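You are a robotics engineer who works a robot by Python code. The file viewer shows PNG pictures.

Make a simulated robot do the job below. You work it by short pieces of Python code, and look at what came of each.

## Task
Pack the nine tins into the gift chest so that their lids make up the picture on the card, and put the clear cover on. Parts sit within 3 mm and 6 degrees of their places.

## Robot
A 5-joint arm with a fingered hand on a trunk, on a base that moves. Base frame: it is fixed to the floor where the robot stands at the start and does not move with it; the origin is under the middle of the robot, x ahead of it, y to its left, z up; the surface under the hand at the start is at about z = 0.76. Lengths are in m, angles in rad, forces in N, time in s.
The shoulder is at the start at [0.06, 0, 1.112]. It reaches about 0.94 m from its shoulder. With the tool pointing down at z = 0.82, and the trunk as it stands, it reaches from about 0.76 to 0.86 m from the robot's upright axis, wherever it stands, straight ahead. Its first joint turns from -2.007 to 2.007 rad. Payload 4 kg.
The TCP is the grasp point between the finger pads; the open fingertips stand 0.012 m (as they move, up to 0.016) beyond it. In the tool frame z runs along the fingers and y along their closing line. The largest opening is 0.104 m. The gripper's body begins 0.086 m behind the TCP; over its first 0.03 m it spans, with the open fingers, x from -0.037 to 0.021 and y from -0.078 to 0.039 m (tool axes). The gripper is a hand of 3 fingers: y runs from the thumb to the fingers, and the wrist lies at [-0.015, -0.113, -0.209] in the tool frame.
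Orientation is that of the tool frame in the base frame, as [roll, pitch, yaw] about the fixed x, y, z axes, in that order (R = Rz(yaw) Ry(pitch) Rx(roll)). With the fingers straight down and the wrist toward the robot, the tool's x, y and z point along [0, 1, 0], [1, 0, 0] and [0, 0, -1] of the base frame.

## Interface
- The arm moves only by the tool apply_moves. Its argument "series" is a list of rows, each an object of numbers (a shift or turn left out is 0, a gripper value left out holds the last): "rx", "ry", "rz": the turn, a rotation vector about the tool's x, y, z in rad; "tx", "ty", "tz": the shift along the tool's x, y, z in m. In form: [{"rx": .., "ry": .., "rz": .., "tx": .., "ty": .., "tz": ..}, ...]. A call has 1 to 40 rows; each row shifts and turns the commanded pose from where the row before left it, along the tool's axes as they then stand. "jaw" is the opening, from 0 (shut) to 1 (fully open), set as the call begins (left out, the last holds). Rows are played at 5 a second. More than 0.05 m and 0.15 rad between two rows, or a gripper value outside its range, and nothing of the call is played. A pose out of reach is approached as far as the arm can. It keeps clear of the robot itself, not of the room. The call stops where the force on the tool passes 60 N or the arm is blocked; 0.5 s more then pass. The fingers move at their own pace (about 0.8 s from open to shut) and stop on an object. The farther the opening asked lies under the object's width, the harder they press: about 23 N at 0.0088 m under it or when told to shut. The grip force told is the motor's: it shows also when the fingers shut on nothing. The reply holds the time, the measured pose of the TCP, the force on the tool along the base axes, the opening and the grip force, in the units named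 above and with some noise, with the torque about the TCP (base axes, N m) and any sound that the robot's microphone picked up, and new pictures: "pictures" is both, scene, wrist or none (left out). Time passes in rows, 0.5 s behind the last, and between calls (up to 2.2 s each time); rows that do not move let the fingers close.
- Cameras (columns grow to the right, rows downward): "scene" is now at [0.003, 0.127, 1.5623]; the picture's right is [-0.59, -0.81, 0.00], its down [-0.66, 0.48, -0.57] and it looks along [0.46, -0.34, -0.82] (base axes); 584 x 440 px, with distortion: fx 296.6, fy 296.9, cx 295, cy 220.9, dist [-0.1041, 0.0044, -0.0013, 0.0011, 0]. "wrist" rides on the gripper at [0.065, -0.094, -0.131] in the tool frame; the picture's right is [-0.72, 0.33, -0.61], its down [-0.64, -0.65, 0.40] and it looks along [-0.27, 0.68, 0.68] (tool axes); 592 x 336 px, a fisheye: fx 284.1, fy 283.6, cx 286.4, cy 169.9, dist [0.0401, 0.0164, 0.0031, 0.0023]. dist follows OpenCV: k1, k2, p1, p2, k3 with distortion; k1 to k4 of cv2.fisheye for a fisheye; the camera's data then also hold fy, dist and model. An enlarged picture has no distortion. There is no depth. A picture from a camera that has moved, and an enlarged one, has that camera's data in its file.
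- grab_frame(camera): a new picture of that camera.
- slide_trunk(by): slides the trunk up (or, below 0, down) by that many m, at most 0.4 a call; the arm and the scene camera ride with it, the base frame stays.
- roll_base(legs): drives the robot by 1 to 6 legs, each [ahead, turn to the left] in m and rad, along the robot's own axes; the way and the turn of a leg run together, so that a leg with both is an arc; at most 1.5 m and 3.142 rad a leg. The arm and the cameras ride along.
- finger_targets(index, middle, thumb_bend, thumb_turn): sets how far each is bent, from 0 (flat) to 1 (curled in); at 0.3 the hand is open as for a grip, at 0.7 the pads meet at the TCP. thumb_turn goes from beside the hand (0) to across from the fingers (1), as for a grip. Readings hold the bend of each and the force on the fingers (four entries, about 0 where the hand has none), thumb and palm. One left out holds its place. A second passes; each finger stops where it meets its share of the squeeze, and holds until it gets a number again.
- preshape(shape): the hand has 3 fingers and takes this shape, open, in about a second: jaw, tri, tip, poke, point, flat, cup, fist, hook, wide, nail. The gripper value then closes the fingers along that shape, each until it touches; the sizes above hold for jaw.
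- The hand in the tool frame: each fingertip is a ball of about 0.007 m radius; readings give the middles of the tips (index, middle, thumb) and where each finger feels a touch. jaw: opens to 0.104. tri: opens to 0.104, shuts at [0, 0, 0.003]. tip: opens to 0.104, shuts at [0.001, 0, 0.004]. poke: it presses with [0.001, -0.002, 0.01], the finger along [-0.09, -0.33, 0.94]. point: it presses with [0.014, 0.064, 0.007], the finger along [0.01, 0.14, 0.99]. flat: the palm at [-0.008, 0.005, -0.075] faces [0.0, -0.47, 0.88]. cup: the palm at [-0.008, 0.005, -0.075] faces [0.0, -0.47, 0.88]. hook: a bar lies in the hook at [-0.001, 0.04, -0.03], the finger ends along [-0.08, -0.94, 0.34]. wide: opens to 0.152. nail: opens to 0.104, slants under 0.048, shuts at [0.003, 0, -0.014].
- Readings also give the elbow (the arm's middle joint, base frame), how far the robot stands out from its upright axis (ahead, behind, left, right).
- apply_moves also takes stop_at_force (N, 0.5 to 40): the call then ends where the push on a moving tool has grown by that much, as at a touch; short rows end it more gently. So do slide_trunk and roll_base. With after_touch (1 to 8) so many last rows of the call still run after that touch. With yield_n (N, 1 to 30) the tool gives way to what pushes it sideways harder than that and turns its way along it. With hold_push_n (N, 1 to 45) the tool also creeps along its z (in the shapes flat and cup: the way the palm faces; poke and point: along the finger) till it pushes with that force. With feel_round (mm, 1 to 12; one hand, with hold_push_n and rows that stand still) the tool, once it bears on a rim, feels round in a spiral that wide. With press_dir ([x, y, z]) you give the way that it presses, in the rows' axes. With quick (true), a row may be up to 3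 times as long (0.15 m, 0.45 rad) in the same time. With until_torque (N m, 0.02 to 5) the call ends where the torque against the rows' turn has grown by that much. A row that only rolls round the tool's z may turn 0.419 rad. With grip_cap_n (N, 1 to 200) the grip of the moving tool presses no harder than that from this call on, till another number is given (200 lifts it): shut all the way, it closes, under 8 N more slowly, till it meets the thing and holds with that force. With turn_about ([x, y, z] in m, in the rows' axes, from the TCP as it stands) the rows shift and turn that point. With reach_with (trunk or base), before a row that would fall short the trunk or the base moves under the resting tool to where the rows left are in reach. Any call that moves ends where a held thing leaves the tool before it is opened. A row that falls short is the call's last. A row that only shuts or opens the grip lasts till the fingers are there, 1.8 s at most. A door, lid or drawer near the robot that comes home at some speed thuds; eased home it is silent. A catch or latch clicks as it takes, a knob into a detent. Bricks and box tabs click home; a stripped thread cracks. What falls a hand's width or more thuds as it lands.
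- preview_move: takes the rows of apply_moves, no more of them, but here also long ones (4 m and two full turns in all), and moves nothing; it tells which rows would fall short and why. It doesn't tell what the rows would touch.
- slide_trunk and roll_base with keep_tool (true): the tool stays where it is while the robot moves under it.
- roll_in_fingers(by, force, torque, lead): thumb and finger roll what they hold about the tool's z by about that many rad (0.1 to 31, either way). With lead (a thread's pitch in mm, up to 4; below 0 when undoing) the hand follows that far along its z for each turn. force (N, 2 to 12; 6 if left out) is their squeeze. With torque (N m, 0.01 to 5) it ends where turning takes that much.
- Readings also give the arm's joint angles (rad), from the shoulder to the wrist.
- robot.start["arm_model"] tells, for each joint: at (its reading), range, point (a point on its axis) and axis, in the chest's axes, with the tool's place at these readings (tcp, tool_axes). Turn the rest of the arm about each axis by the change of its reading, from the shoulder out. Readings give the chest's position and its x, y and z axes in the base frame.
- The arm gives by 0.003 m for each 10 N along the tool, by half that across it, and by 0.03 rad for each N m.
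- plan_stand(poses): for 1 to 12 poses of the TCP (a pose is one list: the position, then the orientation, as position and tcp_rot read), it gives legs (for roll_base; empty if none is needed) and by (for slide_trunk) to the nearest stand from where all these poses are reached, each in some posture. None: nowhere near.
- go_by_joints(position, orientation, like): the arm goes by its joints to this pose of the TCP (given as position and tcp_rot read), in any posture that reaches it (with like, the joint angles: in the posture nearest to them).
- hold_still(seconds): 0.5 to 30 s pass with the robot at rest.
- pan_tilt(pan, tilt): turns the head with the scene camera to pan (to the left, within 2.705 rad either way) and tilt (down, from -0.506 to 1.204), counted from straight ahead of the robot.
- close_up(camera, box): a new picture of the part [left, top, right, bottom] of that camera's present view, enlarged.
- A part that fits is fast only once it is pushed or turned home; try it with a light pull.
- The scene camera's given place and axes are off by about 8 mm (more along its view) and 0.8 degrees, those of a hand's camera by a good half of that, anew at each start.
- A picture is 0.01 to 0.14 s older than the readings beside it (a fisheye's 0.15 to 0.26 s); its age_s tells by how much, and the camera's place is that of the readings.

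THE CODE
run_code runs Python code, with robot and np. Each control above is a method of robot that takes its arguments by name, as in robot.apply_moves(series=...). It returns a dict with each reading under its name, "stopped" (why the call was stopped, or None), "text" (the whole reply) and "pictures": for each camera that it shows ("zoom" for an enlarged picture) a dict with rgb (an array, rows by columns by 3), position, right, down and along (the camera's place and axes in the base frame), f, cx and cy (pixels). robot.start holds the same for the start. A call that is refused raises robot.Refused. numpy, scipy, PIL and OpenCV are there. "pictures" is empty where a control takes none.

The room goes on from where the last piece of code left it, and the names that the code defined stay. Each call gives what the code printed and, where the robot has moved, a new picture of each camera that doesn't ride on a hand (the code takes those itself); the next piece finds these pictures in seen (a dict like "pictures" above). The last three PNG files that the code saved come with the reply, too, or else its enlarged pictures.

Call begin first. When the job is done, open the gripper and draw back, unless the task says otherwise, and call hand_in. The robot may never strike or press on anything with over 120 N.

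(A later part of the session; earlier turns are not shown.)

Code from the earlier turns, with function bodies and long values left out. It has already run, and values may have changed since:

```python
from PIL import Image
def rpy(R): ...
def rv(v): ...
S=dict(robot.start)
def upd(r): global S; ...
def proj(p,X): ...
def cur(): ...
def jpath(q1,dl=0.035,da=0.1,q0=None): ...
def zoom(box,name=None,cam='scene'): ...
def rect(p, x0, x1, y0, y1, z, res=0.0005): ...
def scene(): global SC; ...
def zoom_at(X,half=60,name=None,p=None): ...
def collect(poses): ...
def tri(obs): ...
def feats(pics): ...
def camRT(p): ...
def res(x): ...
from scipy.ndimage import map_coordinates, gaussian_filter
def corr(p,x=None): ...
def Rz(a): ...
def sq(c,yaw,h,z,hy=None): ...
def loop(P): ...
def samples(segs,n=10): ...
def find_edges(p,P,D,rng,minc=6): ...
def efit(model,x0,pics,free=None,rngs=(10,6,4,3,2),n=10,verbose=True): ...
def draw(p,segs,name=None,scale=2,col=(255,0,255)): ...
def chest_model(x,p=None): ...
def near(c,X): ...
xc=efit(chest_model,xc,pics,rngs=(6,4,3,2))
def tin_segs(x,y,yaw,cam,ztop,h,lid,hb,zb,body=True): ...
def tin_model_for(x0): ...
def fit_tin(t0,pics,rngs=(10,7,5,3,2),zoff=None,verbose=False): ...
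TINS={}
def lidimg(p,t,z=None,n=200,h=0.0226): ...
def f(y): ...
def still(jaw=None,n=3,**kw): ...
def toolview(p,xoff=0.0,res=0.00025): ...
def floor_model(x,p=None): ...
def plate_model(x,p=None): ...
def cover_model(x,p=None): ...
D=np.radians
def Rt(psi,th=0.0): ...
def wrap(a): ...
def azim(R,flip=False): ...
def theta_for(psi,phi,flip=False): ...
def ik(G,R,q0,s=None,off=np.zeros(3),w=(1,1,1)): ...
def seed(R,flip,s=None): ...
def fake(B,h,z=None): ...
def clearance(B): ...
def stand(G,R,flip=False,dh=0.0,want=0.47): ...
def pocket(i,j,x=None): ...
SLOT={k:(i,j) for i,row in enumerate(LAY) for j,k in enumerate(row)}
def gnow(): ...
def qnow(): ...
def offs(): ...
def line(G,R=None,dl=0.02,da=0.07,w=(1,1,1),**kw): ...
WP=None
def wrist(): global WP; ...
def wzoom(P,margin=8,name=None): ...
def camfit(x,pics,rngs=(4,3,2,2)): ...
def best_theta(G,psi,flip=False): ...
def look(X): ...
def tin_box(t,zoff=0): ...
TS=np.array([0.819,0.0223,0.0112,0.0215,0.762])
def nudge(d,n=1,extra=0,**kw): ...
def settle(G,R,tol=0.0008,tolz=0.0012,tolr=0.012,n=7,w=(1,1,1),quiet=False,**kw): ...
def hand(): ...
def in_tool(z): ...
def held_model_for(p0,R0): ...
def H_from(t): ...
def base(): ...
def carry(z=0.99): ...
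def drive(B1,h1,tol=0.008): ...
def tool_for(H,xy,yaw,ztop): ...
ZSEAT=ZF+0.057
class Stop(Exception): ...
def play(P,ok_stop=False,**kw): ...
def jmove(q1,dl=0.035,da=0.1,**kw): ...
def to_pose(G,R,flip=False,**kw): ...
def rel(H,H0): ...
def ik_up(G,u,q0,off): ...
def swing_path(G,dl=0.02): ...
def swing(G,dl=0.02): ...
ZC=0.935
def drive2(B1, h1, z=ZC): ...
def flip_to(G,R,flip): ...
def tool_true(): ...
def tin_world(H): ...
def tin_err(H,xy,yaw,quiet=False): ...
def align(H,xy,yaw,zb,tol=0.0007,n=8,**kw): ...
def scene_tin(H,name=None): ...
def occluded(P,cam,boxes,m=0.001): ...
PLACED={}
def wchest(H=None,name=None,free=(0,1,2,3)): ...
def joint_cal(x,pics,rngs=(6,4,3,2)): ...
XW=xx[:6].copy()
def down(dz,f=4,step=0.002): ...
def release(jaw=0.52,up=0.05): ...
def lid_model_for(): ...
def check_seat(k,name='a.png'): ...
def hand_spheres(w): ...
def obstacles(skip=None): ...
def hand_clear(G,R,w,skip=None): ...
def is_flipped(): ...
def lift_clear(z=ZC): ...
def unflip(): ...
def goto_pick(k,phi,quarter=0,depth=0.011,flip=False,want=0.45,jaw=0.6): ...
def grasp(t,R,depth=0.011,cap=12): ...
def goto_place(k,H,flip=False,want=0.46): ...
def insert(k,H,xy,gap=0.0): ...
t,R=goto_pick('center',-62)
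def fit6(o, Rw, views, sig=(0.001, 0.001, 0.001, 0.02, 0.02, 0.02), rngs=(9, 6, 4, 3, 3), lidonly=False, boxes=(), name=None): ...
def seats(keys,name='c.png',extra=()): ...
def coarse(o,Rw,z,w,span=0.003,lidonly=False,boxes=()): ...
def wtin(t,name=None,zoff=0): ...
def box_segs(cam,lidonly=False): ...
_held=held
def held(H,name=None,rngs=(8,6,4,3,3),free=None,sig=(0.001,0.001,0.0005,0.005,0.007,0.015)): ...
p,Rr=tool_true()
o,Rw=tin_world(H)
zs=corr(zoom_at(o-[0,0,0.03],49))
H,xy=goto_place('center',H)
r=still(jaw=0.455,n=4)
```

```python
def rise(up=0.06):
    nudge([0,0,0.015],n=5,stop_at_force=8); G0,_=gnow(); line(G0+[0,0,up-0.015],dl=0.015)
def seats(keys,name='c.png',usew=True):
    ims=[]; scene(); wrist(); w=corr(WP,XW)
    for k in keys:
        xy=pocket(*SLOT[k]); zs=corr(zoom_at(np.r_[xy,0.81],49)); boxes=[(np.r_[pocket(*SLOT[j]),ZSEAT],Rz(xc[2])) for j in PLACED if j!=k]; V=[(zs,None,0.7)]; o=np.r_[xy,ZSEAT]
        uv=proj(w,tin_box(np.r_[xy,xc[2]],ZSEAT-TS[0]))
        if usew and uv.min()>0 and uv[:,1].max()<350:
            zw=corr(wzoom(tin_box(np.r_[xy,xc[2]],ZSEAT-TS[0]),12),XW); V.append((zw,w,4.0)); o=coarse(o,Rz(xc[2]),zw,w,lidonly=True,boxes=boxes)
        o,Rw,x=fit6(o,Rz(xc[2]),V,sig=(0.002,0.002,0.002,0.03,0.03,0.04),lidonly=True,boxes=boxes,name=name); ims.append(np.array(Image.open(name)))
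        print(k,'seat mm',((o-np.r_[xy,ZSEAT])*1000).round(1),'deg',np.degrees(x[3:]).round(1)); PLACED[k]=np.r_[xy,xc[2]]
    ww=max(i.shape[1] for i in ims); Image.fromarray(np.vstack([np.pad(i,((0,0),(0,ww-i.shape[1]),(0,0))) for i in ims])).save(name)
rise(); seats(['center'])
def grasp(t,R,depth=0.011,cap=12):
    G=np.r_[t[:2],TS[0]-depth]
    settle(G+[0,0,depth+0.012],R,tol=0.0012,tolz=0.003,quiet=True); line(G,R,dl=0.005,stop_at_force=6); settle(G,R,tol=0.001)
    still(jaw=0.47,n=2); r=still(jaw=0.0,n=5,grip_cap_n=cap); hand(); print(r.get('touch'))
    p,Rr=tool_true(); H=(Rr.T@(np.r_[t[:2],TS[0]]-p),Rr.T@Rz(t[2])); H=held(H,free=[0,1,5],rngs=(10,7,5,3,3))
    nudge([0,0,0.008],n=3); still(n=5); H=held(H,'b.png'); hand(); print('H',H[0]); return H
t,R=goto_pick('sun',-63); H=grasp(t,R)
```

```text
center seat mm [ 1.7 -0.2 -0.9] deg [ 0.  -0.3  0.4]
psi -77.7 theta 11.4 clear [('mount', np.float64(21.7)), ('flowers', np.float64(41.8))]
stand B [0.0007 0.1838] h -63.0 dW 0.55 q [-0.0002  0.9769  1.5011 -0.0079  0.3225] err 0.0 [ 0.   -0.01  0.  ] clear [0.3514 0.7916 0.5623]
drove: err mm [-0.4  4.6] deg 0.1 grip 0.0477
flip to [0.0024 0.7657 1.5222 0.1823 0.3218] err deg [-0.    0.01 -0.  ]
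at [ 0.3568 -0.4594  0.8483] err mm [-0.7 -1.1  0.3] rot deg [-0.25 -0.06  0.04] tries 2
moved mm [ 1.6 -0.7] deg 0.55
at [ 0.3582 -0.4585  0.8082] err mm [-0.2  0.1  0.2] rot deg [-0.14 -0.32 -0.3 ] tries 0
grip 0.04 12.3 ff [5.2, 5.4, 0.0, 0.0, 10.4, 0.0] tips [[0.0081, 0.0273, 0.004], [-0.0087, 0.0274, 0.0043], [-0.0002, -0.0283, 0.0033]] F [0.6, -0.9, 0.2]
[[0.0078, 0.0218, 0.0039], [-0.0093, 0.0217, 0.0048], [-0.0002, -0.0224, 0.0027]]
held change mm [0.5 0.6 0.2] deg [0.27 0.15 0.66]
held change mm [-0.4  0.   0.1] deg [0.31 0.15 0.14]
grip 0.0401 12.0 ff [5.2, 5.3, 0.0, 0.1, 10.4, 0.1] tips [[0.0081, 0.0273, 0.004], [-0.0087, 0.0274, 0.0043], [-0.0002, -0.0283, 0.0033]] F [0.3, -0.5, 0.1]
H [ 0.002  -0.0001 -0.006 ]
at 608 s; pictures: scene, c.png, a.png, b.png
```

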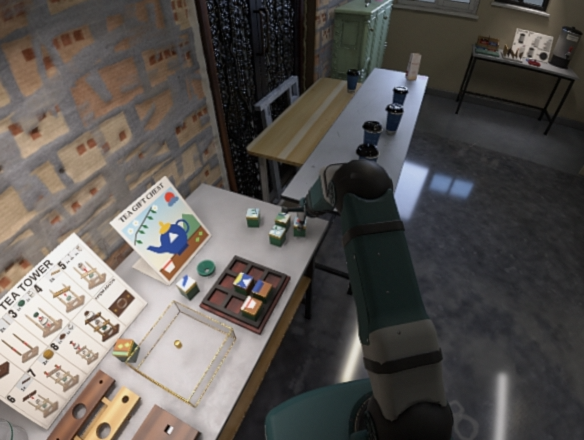

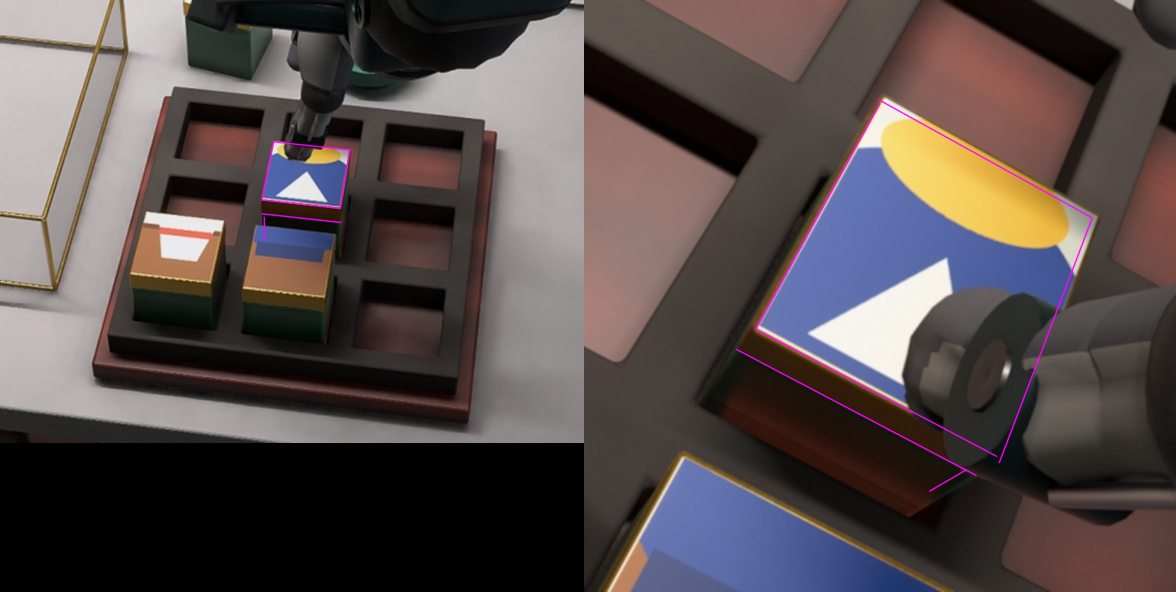

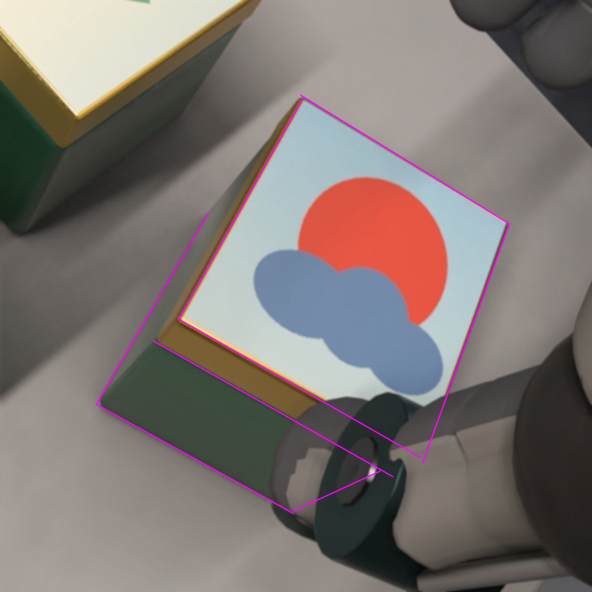

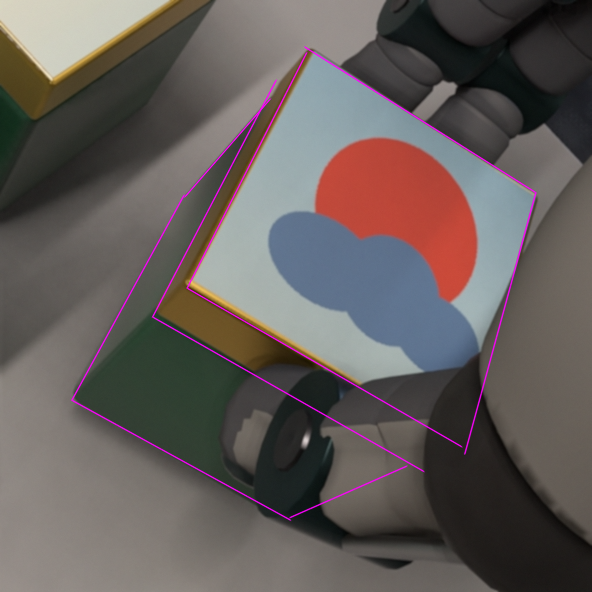

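```python
H,xy=goto_place('sun',H)
```

```text
clearance by height [(0, ('chest', np.float64(20.8))), (4, ('chest', np.float64(24.8))), (8, ('chest', np.float64(28.8))), (12, ('center', np.float64(31.5)))]
stand B [-0.1389 -0.3295] h 6.1 dW 0.46 q [-0.0002  0.7769  1.8895 -0.202   0.3073] err 0.0 [0.01 0.   0.01] clear [0.434  0.3366 1.0879]
drove: err mm [1.5 2.4] deg 0.01 grip 0.0396
flip to [ 0.0043  0.5575  1.9211 -0.0142  0.3047] err deg [-0.09 -0.01 -0.06]
held change mm [ 1.1  0.6 -0.1] deg [-0.01  0.02 -0.78]
wrist sees chest off by mm/mrad [ 2.2 -0.2  1.7 -2.8] n 193 med 0.24
tin bottom off mm [-0.   1.1] z 0.8405 rot deg [-0.44 -0.09 -0.38] F [0.2, -0.3, -0.5]
wrist sees chest off by mm/mrad [ 0.8 -0.4 -1.1 -3. ] n 161 med 0.22
tin bottom off mm [-0.3  0.4] z 0.7952 rot deg [-0.43 -0.26 -0.48] F [-0.2, -0.1, -0.8]
at 671 s; pictures: scene, b.png, a.png
```

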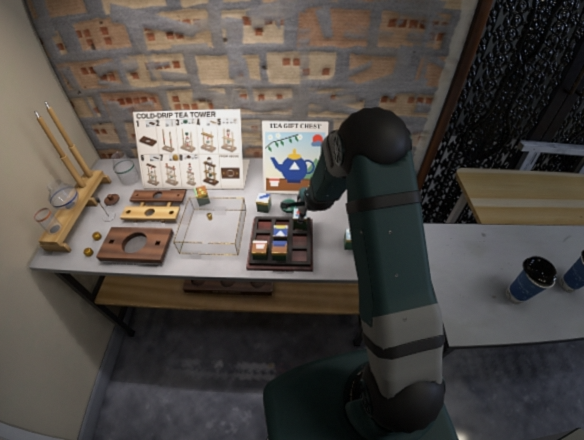

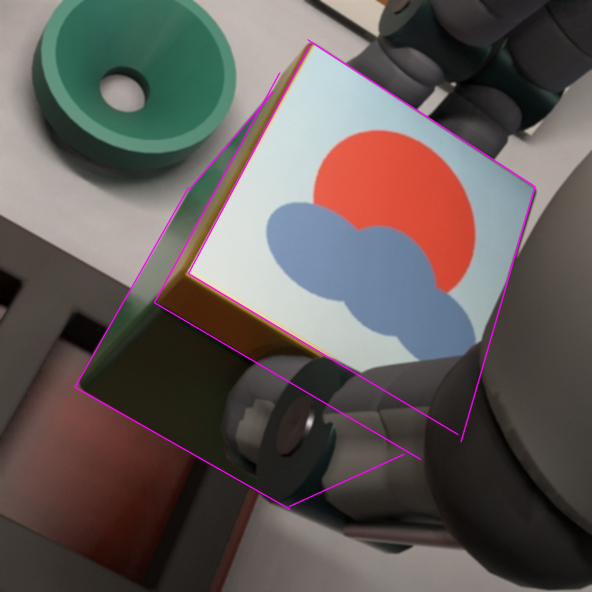

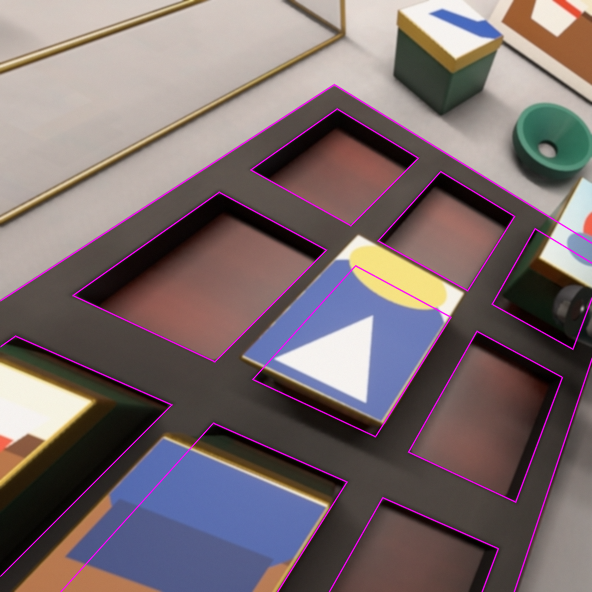

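```python
def rel_align(k,H,tol=0.0008,n=6,hz=0.004):
    for i in range(n):
        x=wchest(H); assert np.abs((x-xc)[[0,1,3]]).max()<0.005; xy=pocket(*SLOT[k],x); b,e=tin_err(H,xy,x[2]); d=np.r_[xy-b[:2],x[3]+hz-b[2]]
        if np.linalg.norm(d[:2])<tol or i==n-1: break
        if abs(d[2])<0.002: d[2]=0
        r=nudge(d*0.6,stop_at_force=4); assert not r['stopped']
    assert np.linalg.norm(d[:2])<0.0015
    return xy
xy=rel_align('sun',H); insert('sun',H,xy); release(up=0.06); seats(['sun'])
t,R=goto_pick('mount',-22,quarter=2); H=grasp(t,R)
```

```text
wrist sees chest off by mm/mrad [ 0.2 -0.1 -0.6 -1.2] n 181 med 0.24
tin bottom off mm [0.2 0.1] z 0.7952 rot deg [-0.43 -0.26 -0.44] F [-0.2, -0.1, -0.8]
tin bottom off mm [-0.2 -0.5] z 0.788 rot deg [-0.61 -0.12 -0.5 ] F [-0.6, -0.3, -1.1]
   stopped in row 9: the force on the tool changed by as much as was asked; the commanded pose now lies on the row's line, as far along as the tool got
tin bottom off mm [0.4 0.8] z 0.7786 rot deg [-0.46 -0.07 -0.41] F [-1.1, -1.1, 0.5]
grip 0.0388 11.8 ff [5.0, 6.3, 0.1, 0.0, 11.3, 0.1] tips [[0.008, 0.0268, 0.0036], [-0.0092, 0.0267, 0.0037], [-0.0009, -0.0268, 0.0027]] F [-1.1, -1.1, 0.5]
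open 0.0539 [0.1, 0.0, 0.1, 0.0, 0.0, 0.0] [0.4, 0.2, 0.2]
sun seat mm [-0.4 -1.3 -0.5] deg [-0.  -0.4 -0.2]
psi -5.4 theta -13.0 clear [('branch', np.float64(31.1)), ('flowers', np.float64(36.5))]
stand B [-0.1555 -0.2335] h -22.0 dW 0.45 q [-0.0002  0.7877  1.9195 -0.2448 -0.3655] err 0.0 [ 0.01 -0.    0.  ] clear [0.461  0.4269 0.9942]
drove: err mm [-1.9  0.5] deg 0.02 grip 0.0539
flip to [ 0.0012  0.5268  1.9509 -0.015  -0.3649] err deg [-0.03  0.01 -0.02]
at [ 0.4272 -0.4687  0.8497] err mm [ 0.  -0.6  1.7] rot deg [-0.13  0.1  -0.1 ] tries 2
moved mm [ 1.2 -0.3] deg 0.21
at [ 0.4281 -0.4685  0.807 ] err mm [ 0.3 -0.2 -1. ] rot deg [-0.02  0.09  0.01] tries 0
grip 0.0412 11.9 ff [5.4, 5.3, 0.1, 0.0, 10.7, 0.0] tips [[0.0095, 0.0266, 0.004], [-0.0076, 0.0276, 0.0037], [0.0007, -0.0273, 0.0031]] F [-0.3, -0.5, 0.2]
[[0.0085, 0.023, 0.0037], [-0.0093, 0.022, 0.0047], [-0.0003, -0.0217, 0.0034]]
held change mm [ 0.4 -1.   0.5] deg [-0.16 -0.12 -0.59]
held change mm [-0.  -0.1  0.1] deg [-0.02 -0.04 -0.03]
grip 0.0409 12.0 ff [5.5, 5.4, 0.0, 0.0, 10.7, 0.1] tips [[0.0095, 0.0266, 0.004], [-0.0076, 0.0276, 0.0037], [0.0007, -0.0273, 0.0031]] F [0.2, -0.7, -0.9]
H [-0.0028 -0.0001 -0.0082]
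at 735 s; pictures: scene, c.png, a.png, b.png
```

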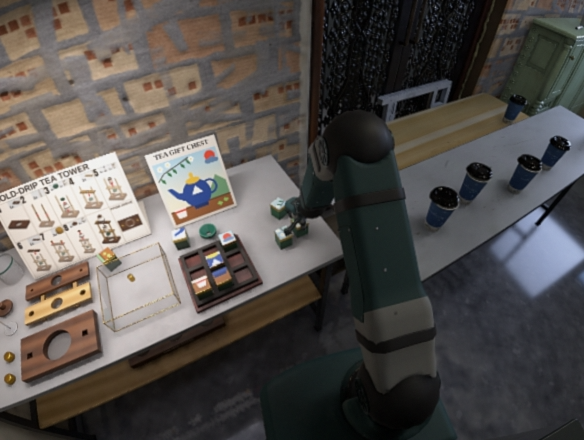

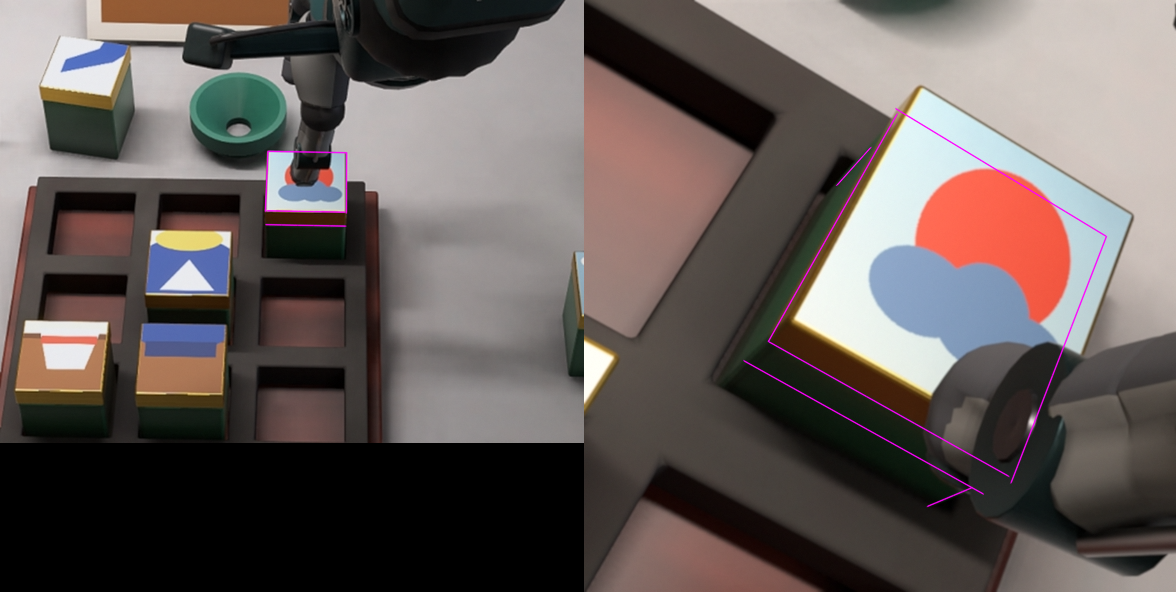

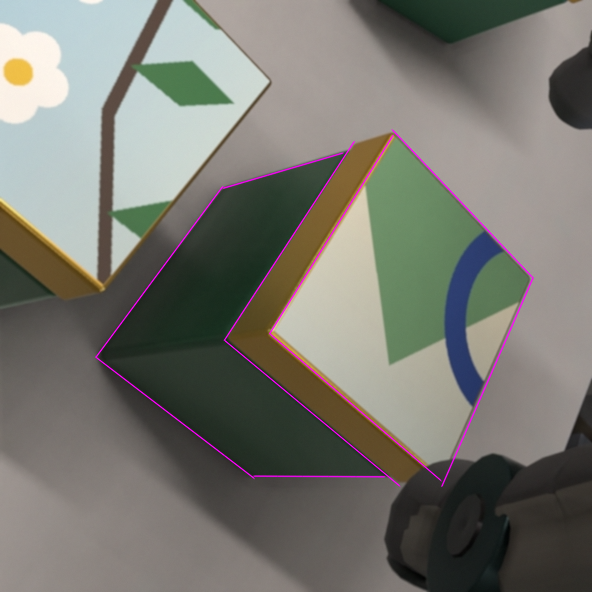

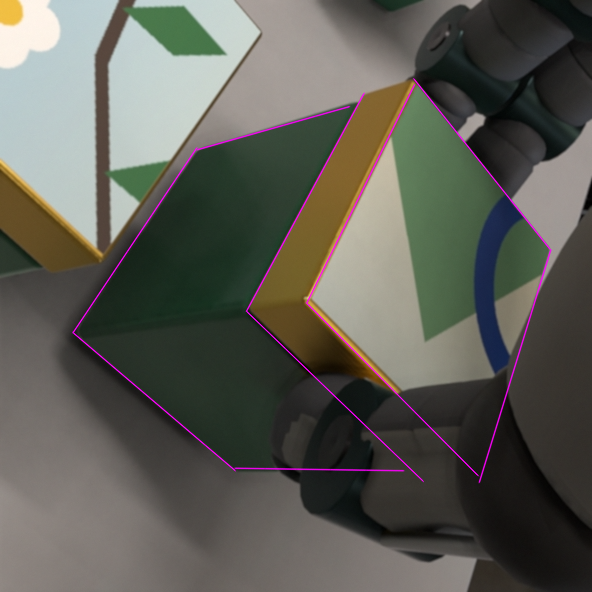

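```python
_lt=[-1]
def wrist():
    global WP
    if S['time_s']!=_lt[0]: upd(robot.hold_still(seconds=0.5)); _lt[0]=S['time_s']
    WP=robot.grab_frame(camera='wrist')['pictures']['wrist']; return WP
H,xy=goto_place('mount',H,flip=True,want=0.52); xy=rel_align('mount',H)
```

```text
clearance by height [(0, ('sun', np.float64(-4.5))), (4, ('sun', np.float64(-3.3))), (8, ('sun', np.float64(-1.4))), (12, ('sun', np.float64(-0.0)))]
stand B [-0.0225 -0.0339] h -22.8 dW 0.56 q [-0.0002  0.963   1.4659  1.3969  2.7728] err 0.0 [-0.  0.  0.] clear [0.3506 0.5771 0.7813]
drove: err mm [ 1.3 -3.3] deg 0.1 grip 0.039
flip to [-0.0012  0.7984  1.4431  1.5845  2.7748] err deg [-0.08  0.04  0.08]
held change mm [-0.4 -0.7 -0. ] deg [-0.16 -0.03 -0.27]
wrist sees chest off by mm/mrad [ 1.4 -2.8 -3.2 -0.3] n 100 med 0.28
tin bottom off mm [-0.6  0.7] z 0.8405 rot deg [0.15 0.28 0.19] F [0.1, 0.5, -0.5]
wrist sees chest off by mm/mrad [ 0.6 -0.9 -3.   0.9] n 61 med 0.22
tin bottom off mm [ 0.2 -0.3] z 0.7988 rot deg [0.06 0.3  0.21] F [-0.1, 0.8, -0.3]
wrist sees chest off by mm/mrad [ 0.5 -2.5 -3.1 -0.7] n 61 med 0.25
tin bottom off mm [0.3 1.3] z 0.7988 rot deg [0.06 0.3  0.38] F [-0.1, 0.8, -0.3]
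wrist sees chest off by mm/mrad [ 0.3 -1.7  6.4  0.4] n 48 med 0.27
tin bottom off mm [ 0.5 -0.6] z 0.7993 rot deg [ 0.25  0.19 -0.21] F [0.3, 0.1, -0.6]
at 788 s; pictures: scene, b.png, a.png
```

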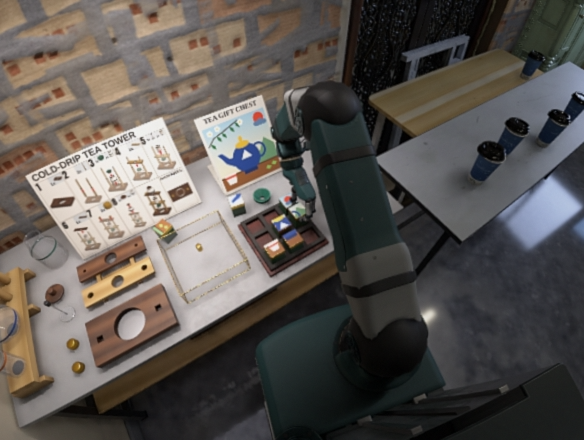

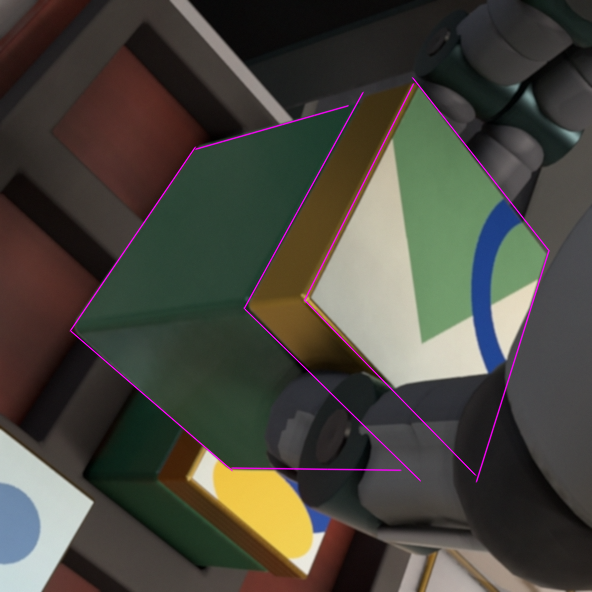

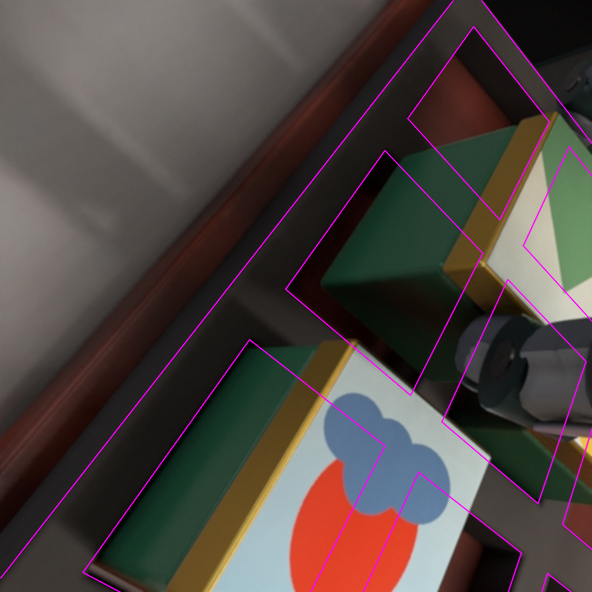

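```python
def scene_check(k,H,name='a.png'):
    o,Rw=tin_world(H); scene(); zs=corr(zoom_at(o-[0,0,0.03],49)); boxes=[(np.r_[pocket(*SLOT[j]),ZSEAT],Rz(xc[2])) for j in PLACED]
    o2,R2,x=fit6(coarse(o,Rw,zs,None,boxes=boxes),Rw,[(zs,None,0.7)],sig=(0.002,0.002,0.0004,0.003,0.003,0.01),boxes=boxes)
    b=o2-0.057*R2[:,2]; xy=pocket(*SLOT[k]); print('scene: bottom off pocket mm',((b[:2]-xy)*1000).round(1),'z',b[2].round(4),'| by wrist pose',(((o-0.057*Rw[:,2])[:2]-xy)*1000).round(1))
    draw(zs,[(o2+R2@a,o2+R2@b_) for a,b_ in box_segs(R2.T@(zs['position']-o2))]+loop(sq(xy,xc[2],xc[5],xc[3]))+loop(sq(xc[:2],xc[2],xc[6],xc[3])),name); return b[:2]-xy
scene_check('mount',H)
wrist(); z=corr(zoom([130,150,330,336],None,'wrist'),XW); z['rgb']=(255*(z['rgb']/255.)**0.5).astype(np.uint8); draw(z,loop(sq(xy,xc[2],xc[5],xc[3])),'b.png');
```

```text
scene: bottom off pocket mm [-2.6 -1.8] z 0.7992 | by wrist pose [ 1.2 -2.3]
at 788 s; pictures: a.png, b.png
```

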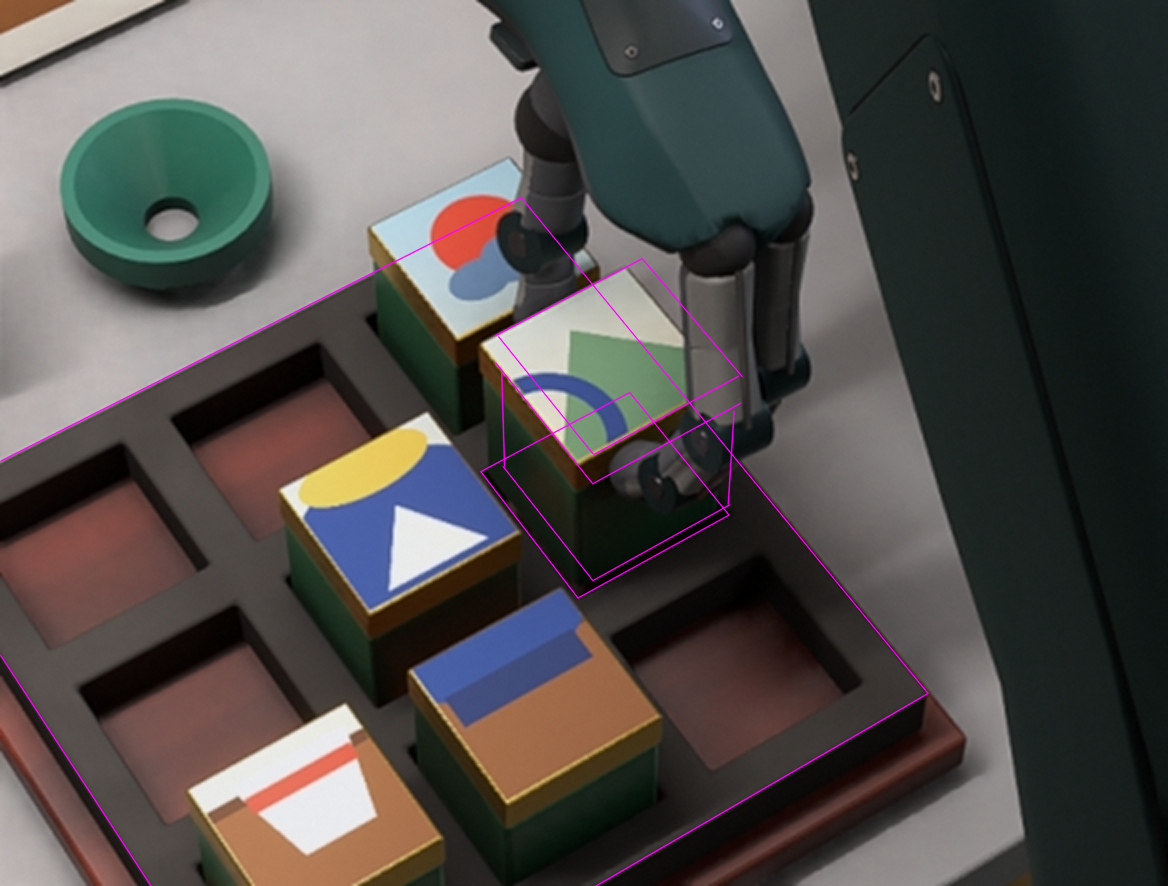

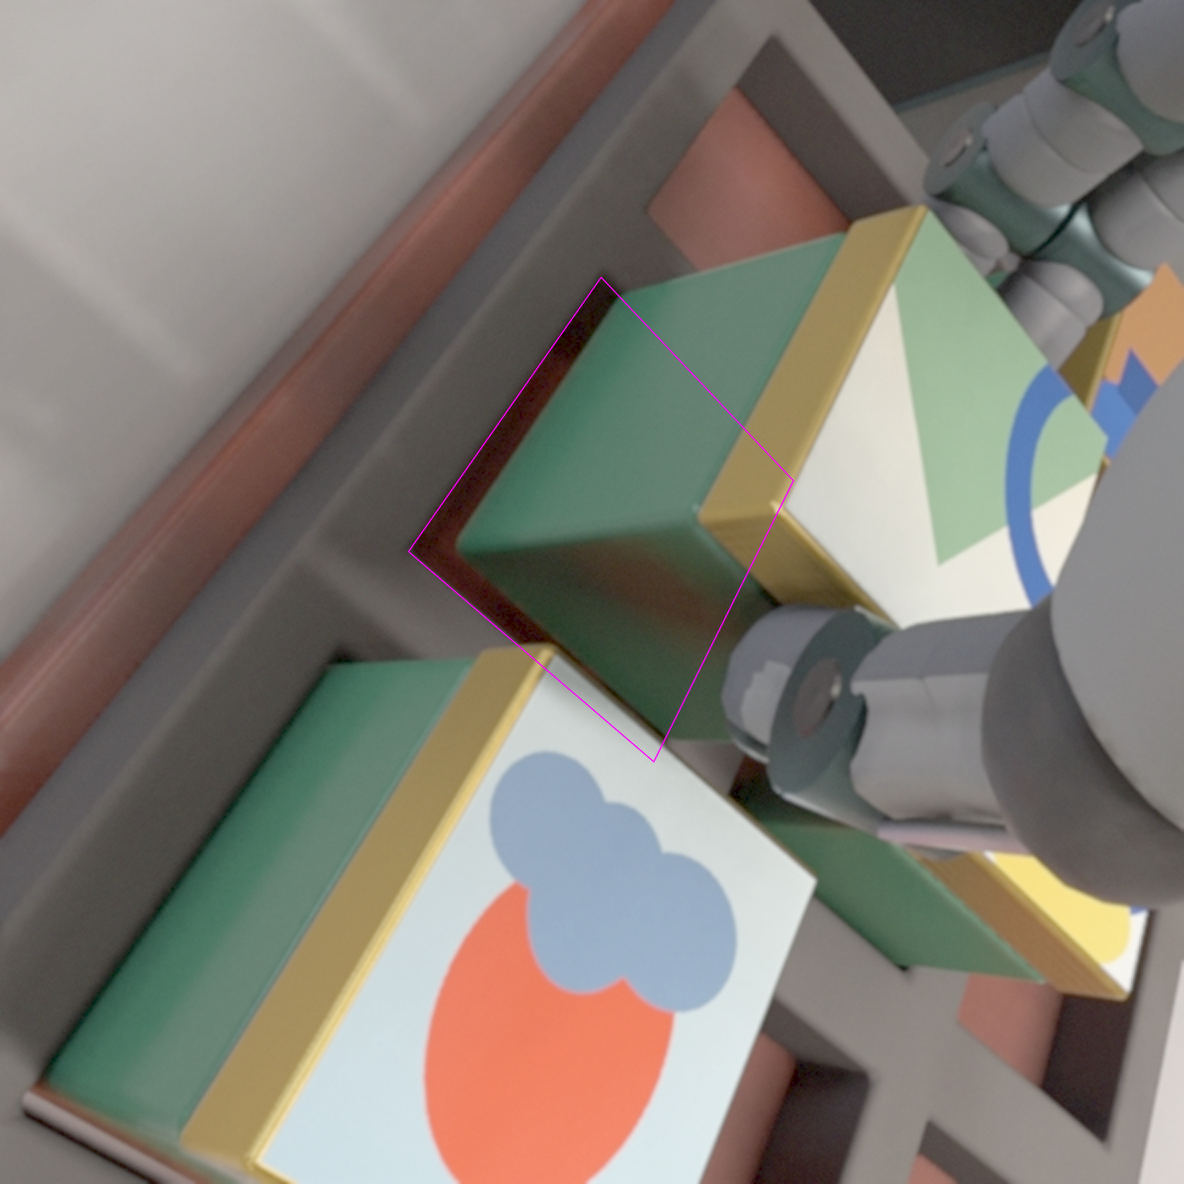

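```python
_fe=find_edges
def find_edges(p,P,Dd,rng,minc=6):
    if '_g' not in p: p['_g']=gaussian_filter((255*(p['rgb']/255.)**0.65).astype(np.float32),(0.8,0.8,0))
    return _fe(p,P,Dd,rng,minc)
insert('mount',H,xy,gap=0.0095)
r=still(jaw=0.455,n=4); hand(); print(r.get('touch')); rise(); seats(['mount','sun'])
```

```text
tin bottom off mm [0.2 0.4] z 0.7883 rot deg [0.17 0.25 0.2 ] F [-0.2, 0.7, -0.5]
tin bottom off mm [0.1 0.4] z 0.7867 rot deg [0.05 0.23 0.14] F [0.8, 0.0, 0.6]
grip 0.0383 12.4 ff [5.6, 4.2, 0.0, 0.0, 9.7, 0.0] tips [[0.0088, 0.0266, 0.0039], [-0.0093, 0.0276, 0.0051], [-0.0007, -0.0267, 0.0027]] F [0.8, 0.0, 0.6]
grip 0.0472 0.0 ff [0.1, 0.0, 0.1, 0.0, 2.0, 0.0] tips [[0.0089, 0.0306, 0.0041], [-0.0083, 0.0323, 0.0049], [0.0005, -0.0317, 0.0026]] F [-2.3, -0.3, 1.9]
[None, None, [0.0008, -0.0397, -0.0009]]
mount seat mm [ 0.2 -0.3 -1.3] deg [ 0.2 -0.8  1.7]
sun seat mm [ 0.3 -1.   0. ] deg [ 1.  -0.2  0.4]
at 796 s; pictures: scene, c.png
```

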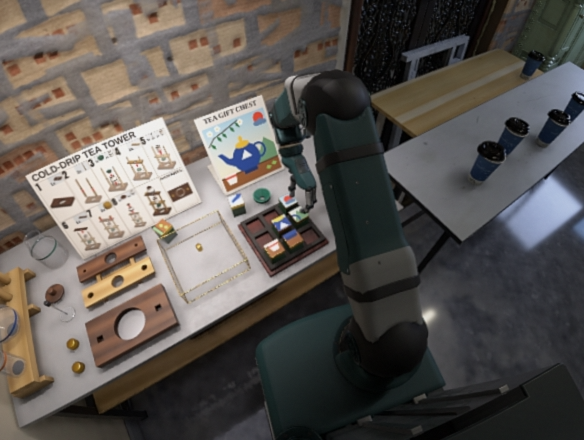

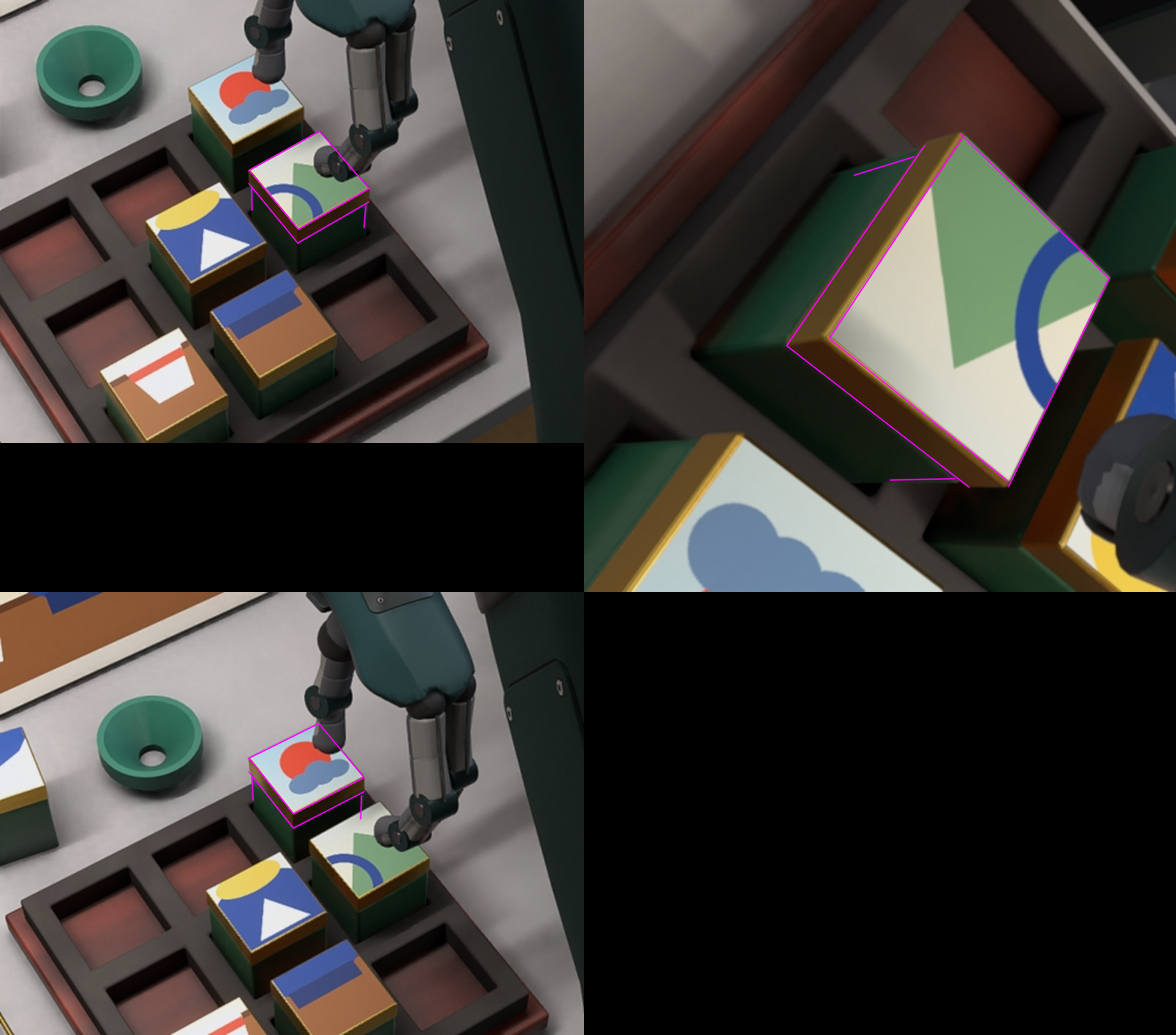

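```python
def put_table(k,H,xy,up,flip,want=0.5):
    xy=np.array(xy); Gp,Rp=tool_for(H,xy,up,TS[0]); cl=hand_clear(Gp,Rp,0.06,k); print('clear',cl); assert cl[0][1]>4
    B1,h1=stand(Gp,Rp,flip,want=want); drive2(B1,h1); look(np.r_[xy,0.8])
    u=np.array([np.cos(h1),np.sin(h1)]); B,h=base(); d=np.linalg.norm(Gp[:2]-B)-0.06; ex=max(0,0.46-d)
    swing(np.r_[Gp[:2]+u*ex,ZC]); flip_to(np.r_[Gp[:2]+u*ex*0.5,0.91],Rp,flip); H=held(H)
    Gp,Rp=tool_for(H,xy,up,TS[0]); line(Gp+[0,0,0.07],Rp,dl=0.012,w=(3,3,1)); line(Gp+[0,0,0.012],Rp,dl=0.01,w=(3,3,1),stop_at_force=5); b,e=tin_err(H,xy,up)
    r=down(b[2]-TS[4]+0.005,f=3); b,e=tin_err(H,xy,up); assert abs(b[2]-TS[4])<0.004
    release(jaw=0.56,up=0.04); t=wtin(np.r_[b[:2],up+e[2]],'c.png'); TINS[k]=t; print(k,t[:2],np.degrees(wrap(t[2])))
t,R=goto_pick('branch',-7,quarter=2); H=grasp(t,R)
```

```text
psi 14.2 theta -17.0 clear [('flowers', np.float64(57.4)), ('chest', np.float64(159.6))]
stand B [-0.1813 -0.3657] h -7.0 dW 0.545 q [-0.0002  0.9624  1.526  -0.0488 -0.4703] err 0.0 [ 0.01 -0.    0.  ] clear [0.4722 0.3356 1.1285]
flip to [ 0.0285  0.2742  2.3039 -0.0823 -0.026 ] err deg [-0.82  0.37 -0.61]
drove: err mm [-1.5  1. ] deg 0.09 grip 0.0479
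flip to [ 0.0025  0.7422  1.5579  0.1394 -0.4708] err deg [-0.01  0.   -0.01]
at [ 0.5408 -0.4577  0.8479] err mm [-0.2  0.2 -0.1] rot deg [-0.13  0.11 -0.05] tries 1
moved mm [ 0.5 -1.6] deg 0.31
at [ 0.5414 -0.4589  0.8073] err mm [ 0.2 -0.1 -0.7] rot deg [-0.07  0.07  0.03] tries 0
grip 0.0403 12.2 ff [6.1, 5.2, 0.0, 0.0, 11.2, 0.1] tips [[0.0069, 0.0272, 0.0042], [-0.0097, 0.0272, 0.0043], [0.0004, -0.0278, 0.0025]] F [-0.3, 0.0, 0.1]
[[0.0083, 0.0221, 0.0036], [-0.0092, 0.0222, 0.0046], [0.0014, -0.0225, 0.0023]]
held change mm [1.  0.1 0. ] deg [-0.01 -0.05 -0.28]
held change mm [ 0.   0.1 -0.1] deg [ 0.07 -0.02  0.12]
grip 0.0403 12.0 ff [5.9, 5.5, 0.0, 0.0, 11.2, 0.0] tips [[0.0069, 0.0272, 0.0042], [-0.0097, 0.0272, 0.0043], [-0.0005, -0.0281, 0.003]] F [0.1, 0.0, -1.1]
H [-0.0032 -0.0002 -0.0068]
at 854 s; pictures: scene, a.png, b.png
```

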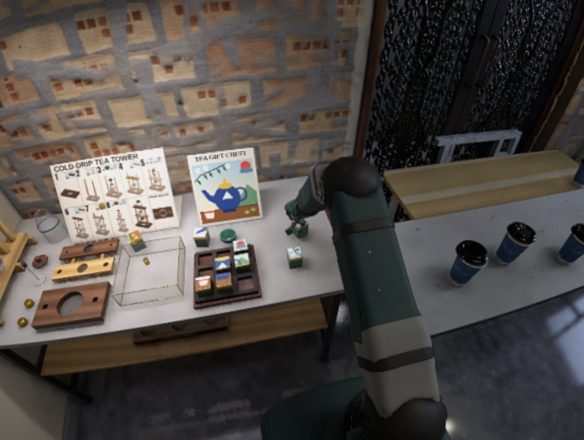

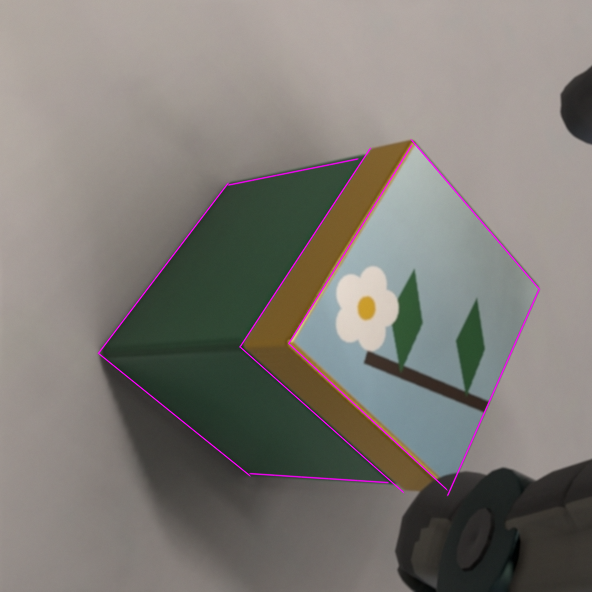

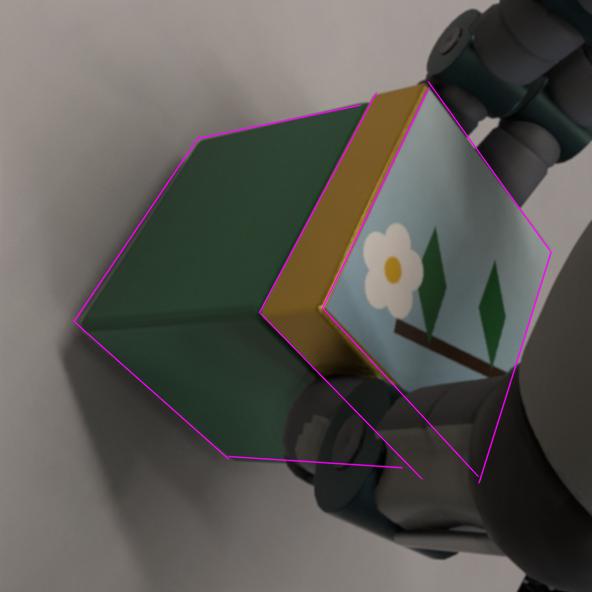

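```python
put_table('branch',H,(0.365,-0.47),D(-8),True)
t,R=goto_pick('branch',-26); H=grasp(t,R)
```

```text
clear [('flowers', np.float64(48.8)), ('chest', np.float64(196.5))]
stand B [-0.0484 -0.2423] h -29.3 dW 0.535 q [-0.0002  0.9423  1.5713  1.3307  2.6702] err 0.0 [-0.    0.    0.01] clear [0.3536 0.3776 0.9913]
drove: err mm [0.3 0.9] deg 0.01 grip 0.0395
flip to [0.0035 0.7893 1.5009 1.5541 2.6682] err deg [ 0.05 -0.03 -0.06]
held change mm [ 0.  -0.3  0.2] deg [-0.23  0.03  0.42]
tin bottom off mm [ 0.2 -1.4] z 0.7744 rot deg [-0.08  0.17  0.29] F [-0.3, -0.5, -0.5]
   stopped in row 8: the force on the tool changed by as much as was asked; the commanded pose now lies on the row's line, as far along as the tool got
tin bottom off mm [ 0.2 -1.5] z 0.7642 rot deg [0.01 0.12 0.36] F [-1.2, -0.1, 1.1]
open 0.059 [0.0, 0.1, 0.0, 0.0, 0.0, 0.0] [0.3, 0.3, 0.2]
moved mm [-0.7 -0. ] deg 0.11
branch [ 0.3645 -0.4715] -7.53490007592119
psi -7.5 theta -14.6 clear [('flowers', np.float64(36.1)), ('chest', np.float64(194.7))]
stand B [-0.2012 -0.1945] h -26.0 dW 0.45 q [-0.0002  0.7903  1.9188 -0.2549 -0.4077] err 0.0 [ 0.01 -0.    0.  ] clear [0.5108 0.4837 0.9605]
flip to [ 0.0291  0.2698  2.3084 -0.0825 -0.0182] err deg [-0.54  0.32 -0.43]
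drove: err mm [0.5 0.4] deg -0.01 grip 0.059
flip to [ 0.0009  0.5256  1.9515 -0.0227 -0.4072] err deg [-0.03  0.01 -0.02]
at [ 0.3641 -0.4706  0.8465] err mm [-0.4  0.9 -1.5] rot deg [-0.03 -0.03 -0.07] tries 1
moved mm [-1.1  3.3] deg 0.65
at [ 0.3637 -0.4707  0.8082] err mm [-0.3 -0.8  0.2] rot deg [-0.03 -0.03 -0.07] tries 1
grip 0.0385 12.4 ff [5.9, 5.8, 0.0, 0.0, 11.5, 0.0] tips [[0.009, 0.0271, 0.0033], [-0.0086, 0.0273, 0.0044], [0.0006, -0.0281, 0.003]] F [-0.2, 0.8, 0.1]
[[0.0087, 0.0217, 0.0029], [-0.0087, 0.0217, 0.0029], [-0.0001, -0.0233, 0.0028]]
held change mm [0.2 1.3 0.2] deg [-0.03 -0.03 -0.1 ]
held change mm [-0.6 -0.1  0.3] deg [-0.05  0.09  0.  ]
grip 0.0382 12.0 ff [5.8, 5.8, 0.1, 0.1, 11.5, 0.0] tips [[0.009, 0.0271, 0.0033], [-0.0086, 0.0273, 0.0044], [0.0006, -0.0281, 0.003]] F [0.0, -0.5, -1.2]
H [-0.0007 -0.0001 -0.0062]
at 936 s; pictures: scene, c.png, a.png, b.png
```

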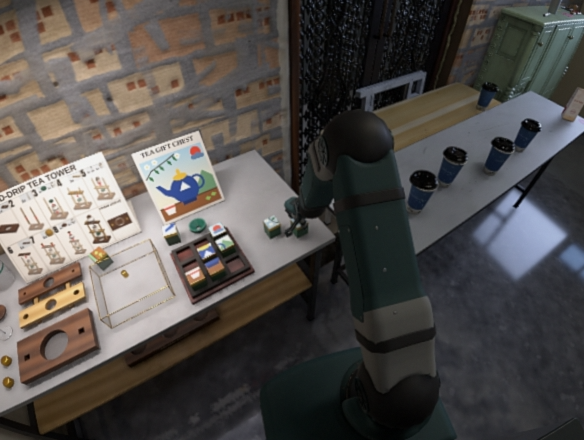

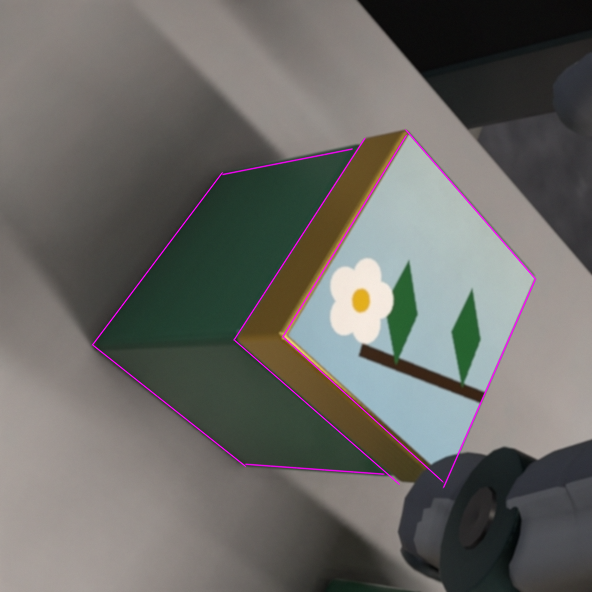

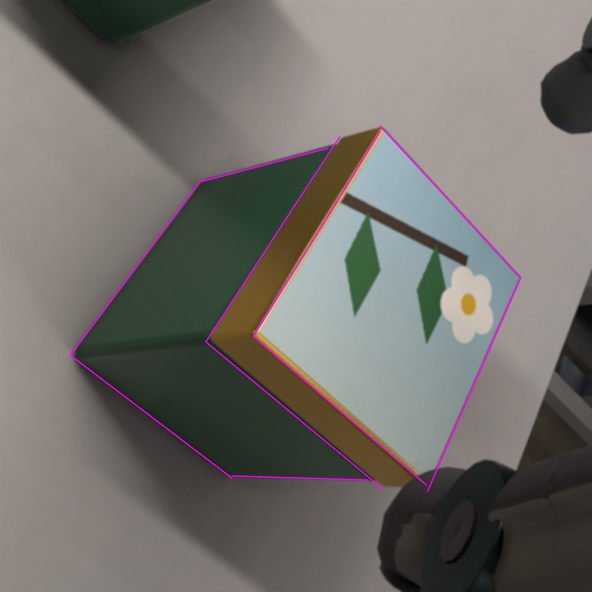

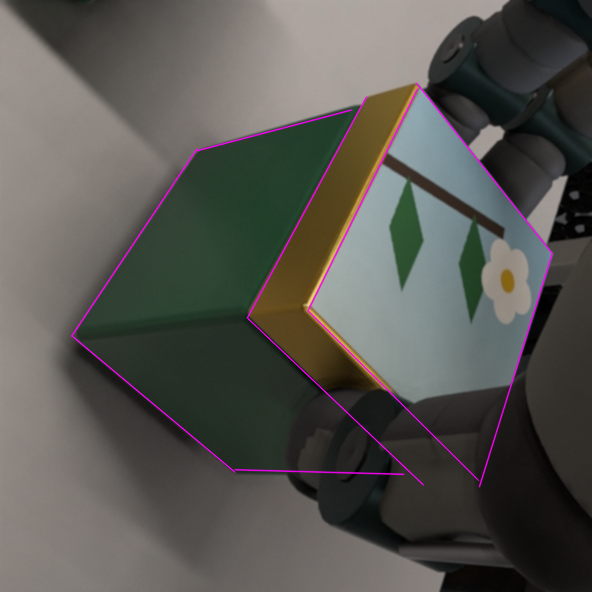

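```python
H,xy=goto_place('branch',H); xy=rel_align('branch',H)
```

```text
clearance by height [(0, ('center', np.float64(-3.5))), (4, ('center', np.float64(-2.0))), (8, ('center', np.float64(-0.8))), (12, ('center', np.float64(0.8)))]
stand B [-0.0729  0.0961] h -25.1 dW 0.46 q [-0.0002  0.765   1.8928 -0.206  -0.4027] err 0.0 [ 0.01 -0.    0.  ] clear [0.415  0.7133 0.6576]
drove: err mm [0.4 0. ] deg -0.29 grip 0.0381
flip to [-0.0043  0.5494  1.9146 -0.012  -0.403 ] err deg [-0.01  0.01 -0.01]
held change mm [0.8 0.2 0.3] deg [0.12 0.14 0.02]
wrist sees chest off by mm/mrad [ 1.3 -0.4 -0.5 -2.4] n 151 med 0.5
tin bottom off mm [0.  1.3] z 0.8403 rot deg [0.1  0.13 0.03] F [-0.2, 0.1, -1.0]
wrist sees chest off by mm/mrad [ 0.3 -0.6  2.2  0.8] n 121 med 0.49
tin bottom off mm [-0.1  0.3] z 0.7994 rot deg [-0.03  0.08  0.02] F [0.2, -0.3, -0.4]
wrist sees chest off by mm/mrad [ 0.5 -0.6  3.9  0.5] n 121 med 0.5
tin bottom off mm [-0.2  0.1] z 0.7994 rot deg [-0.03  0.08 -0.21] F [0.2, -0.3, -0.4]
at 992 s; pictures: scene, b.png, a.png
```

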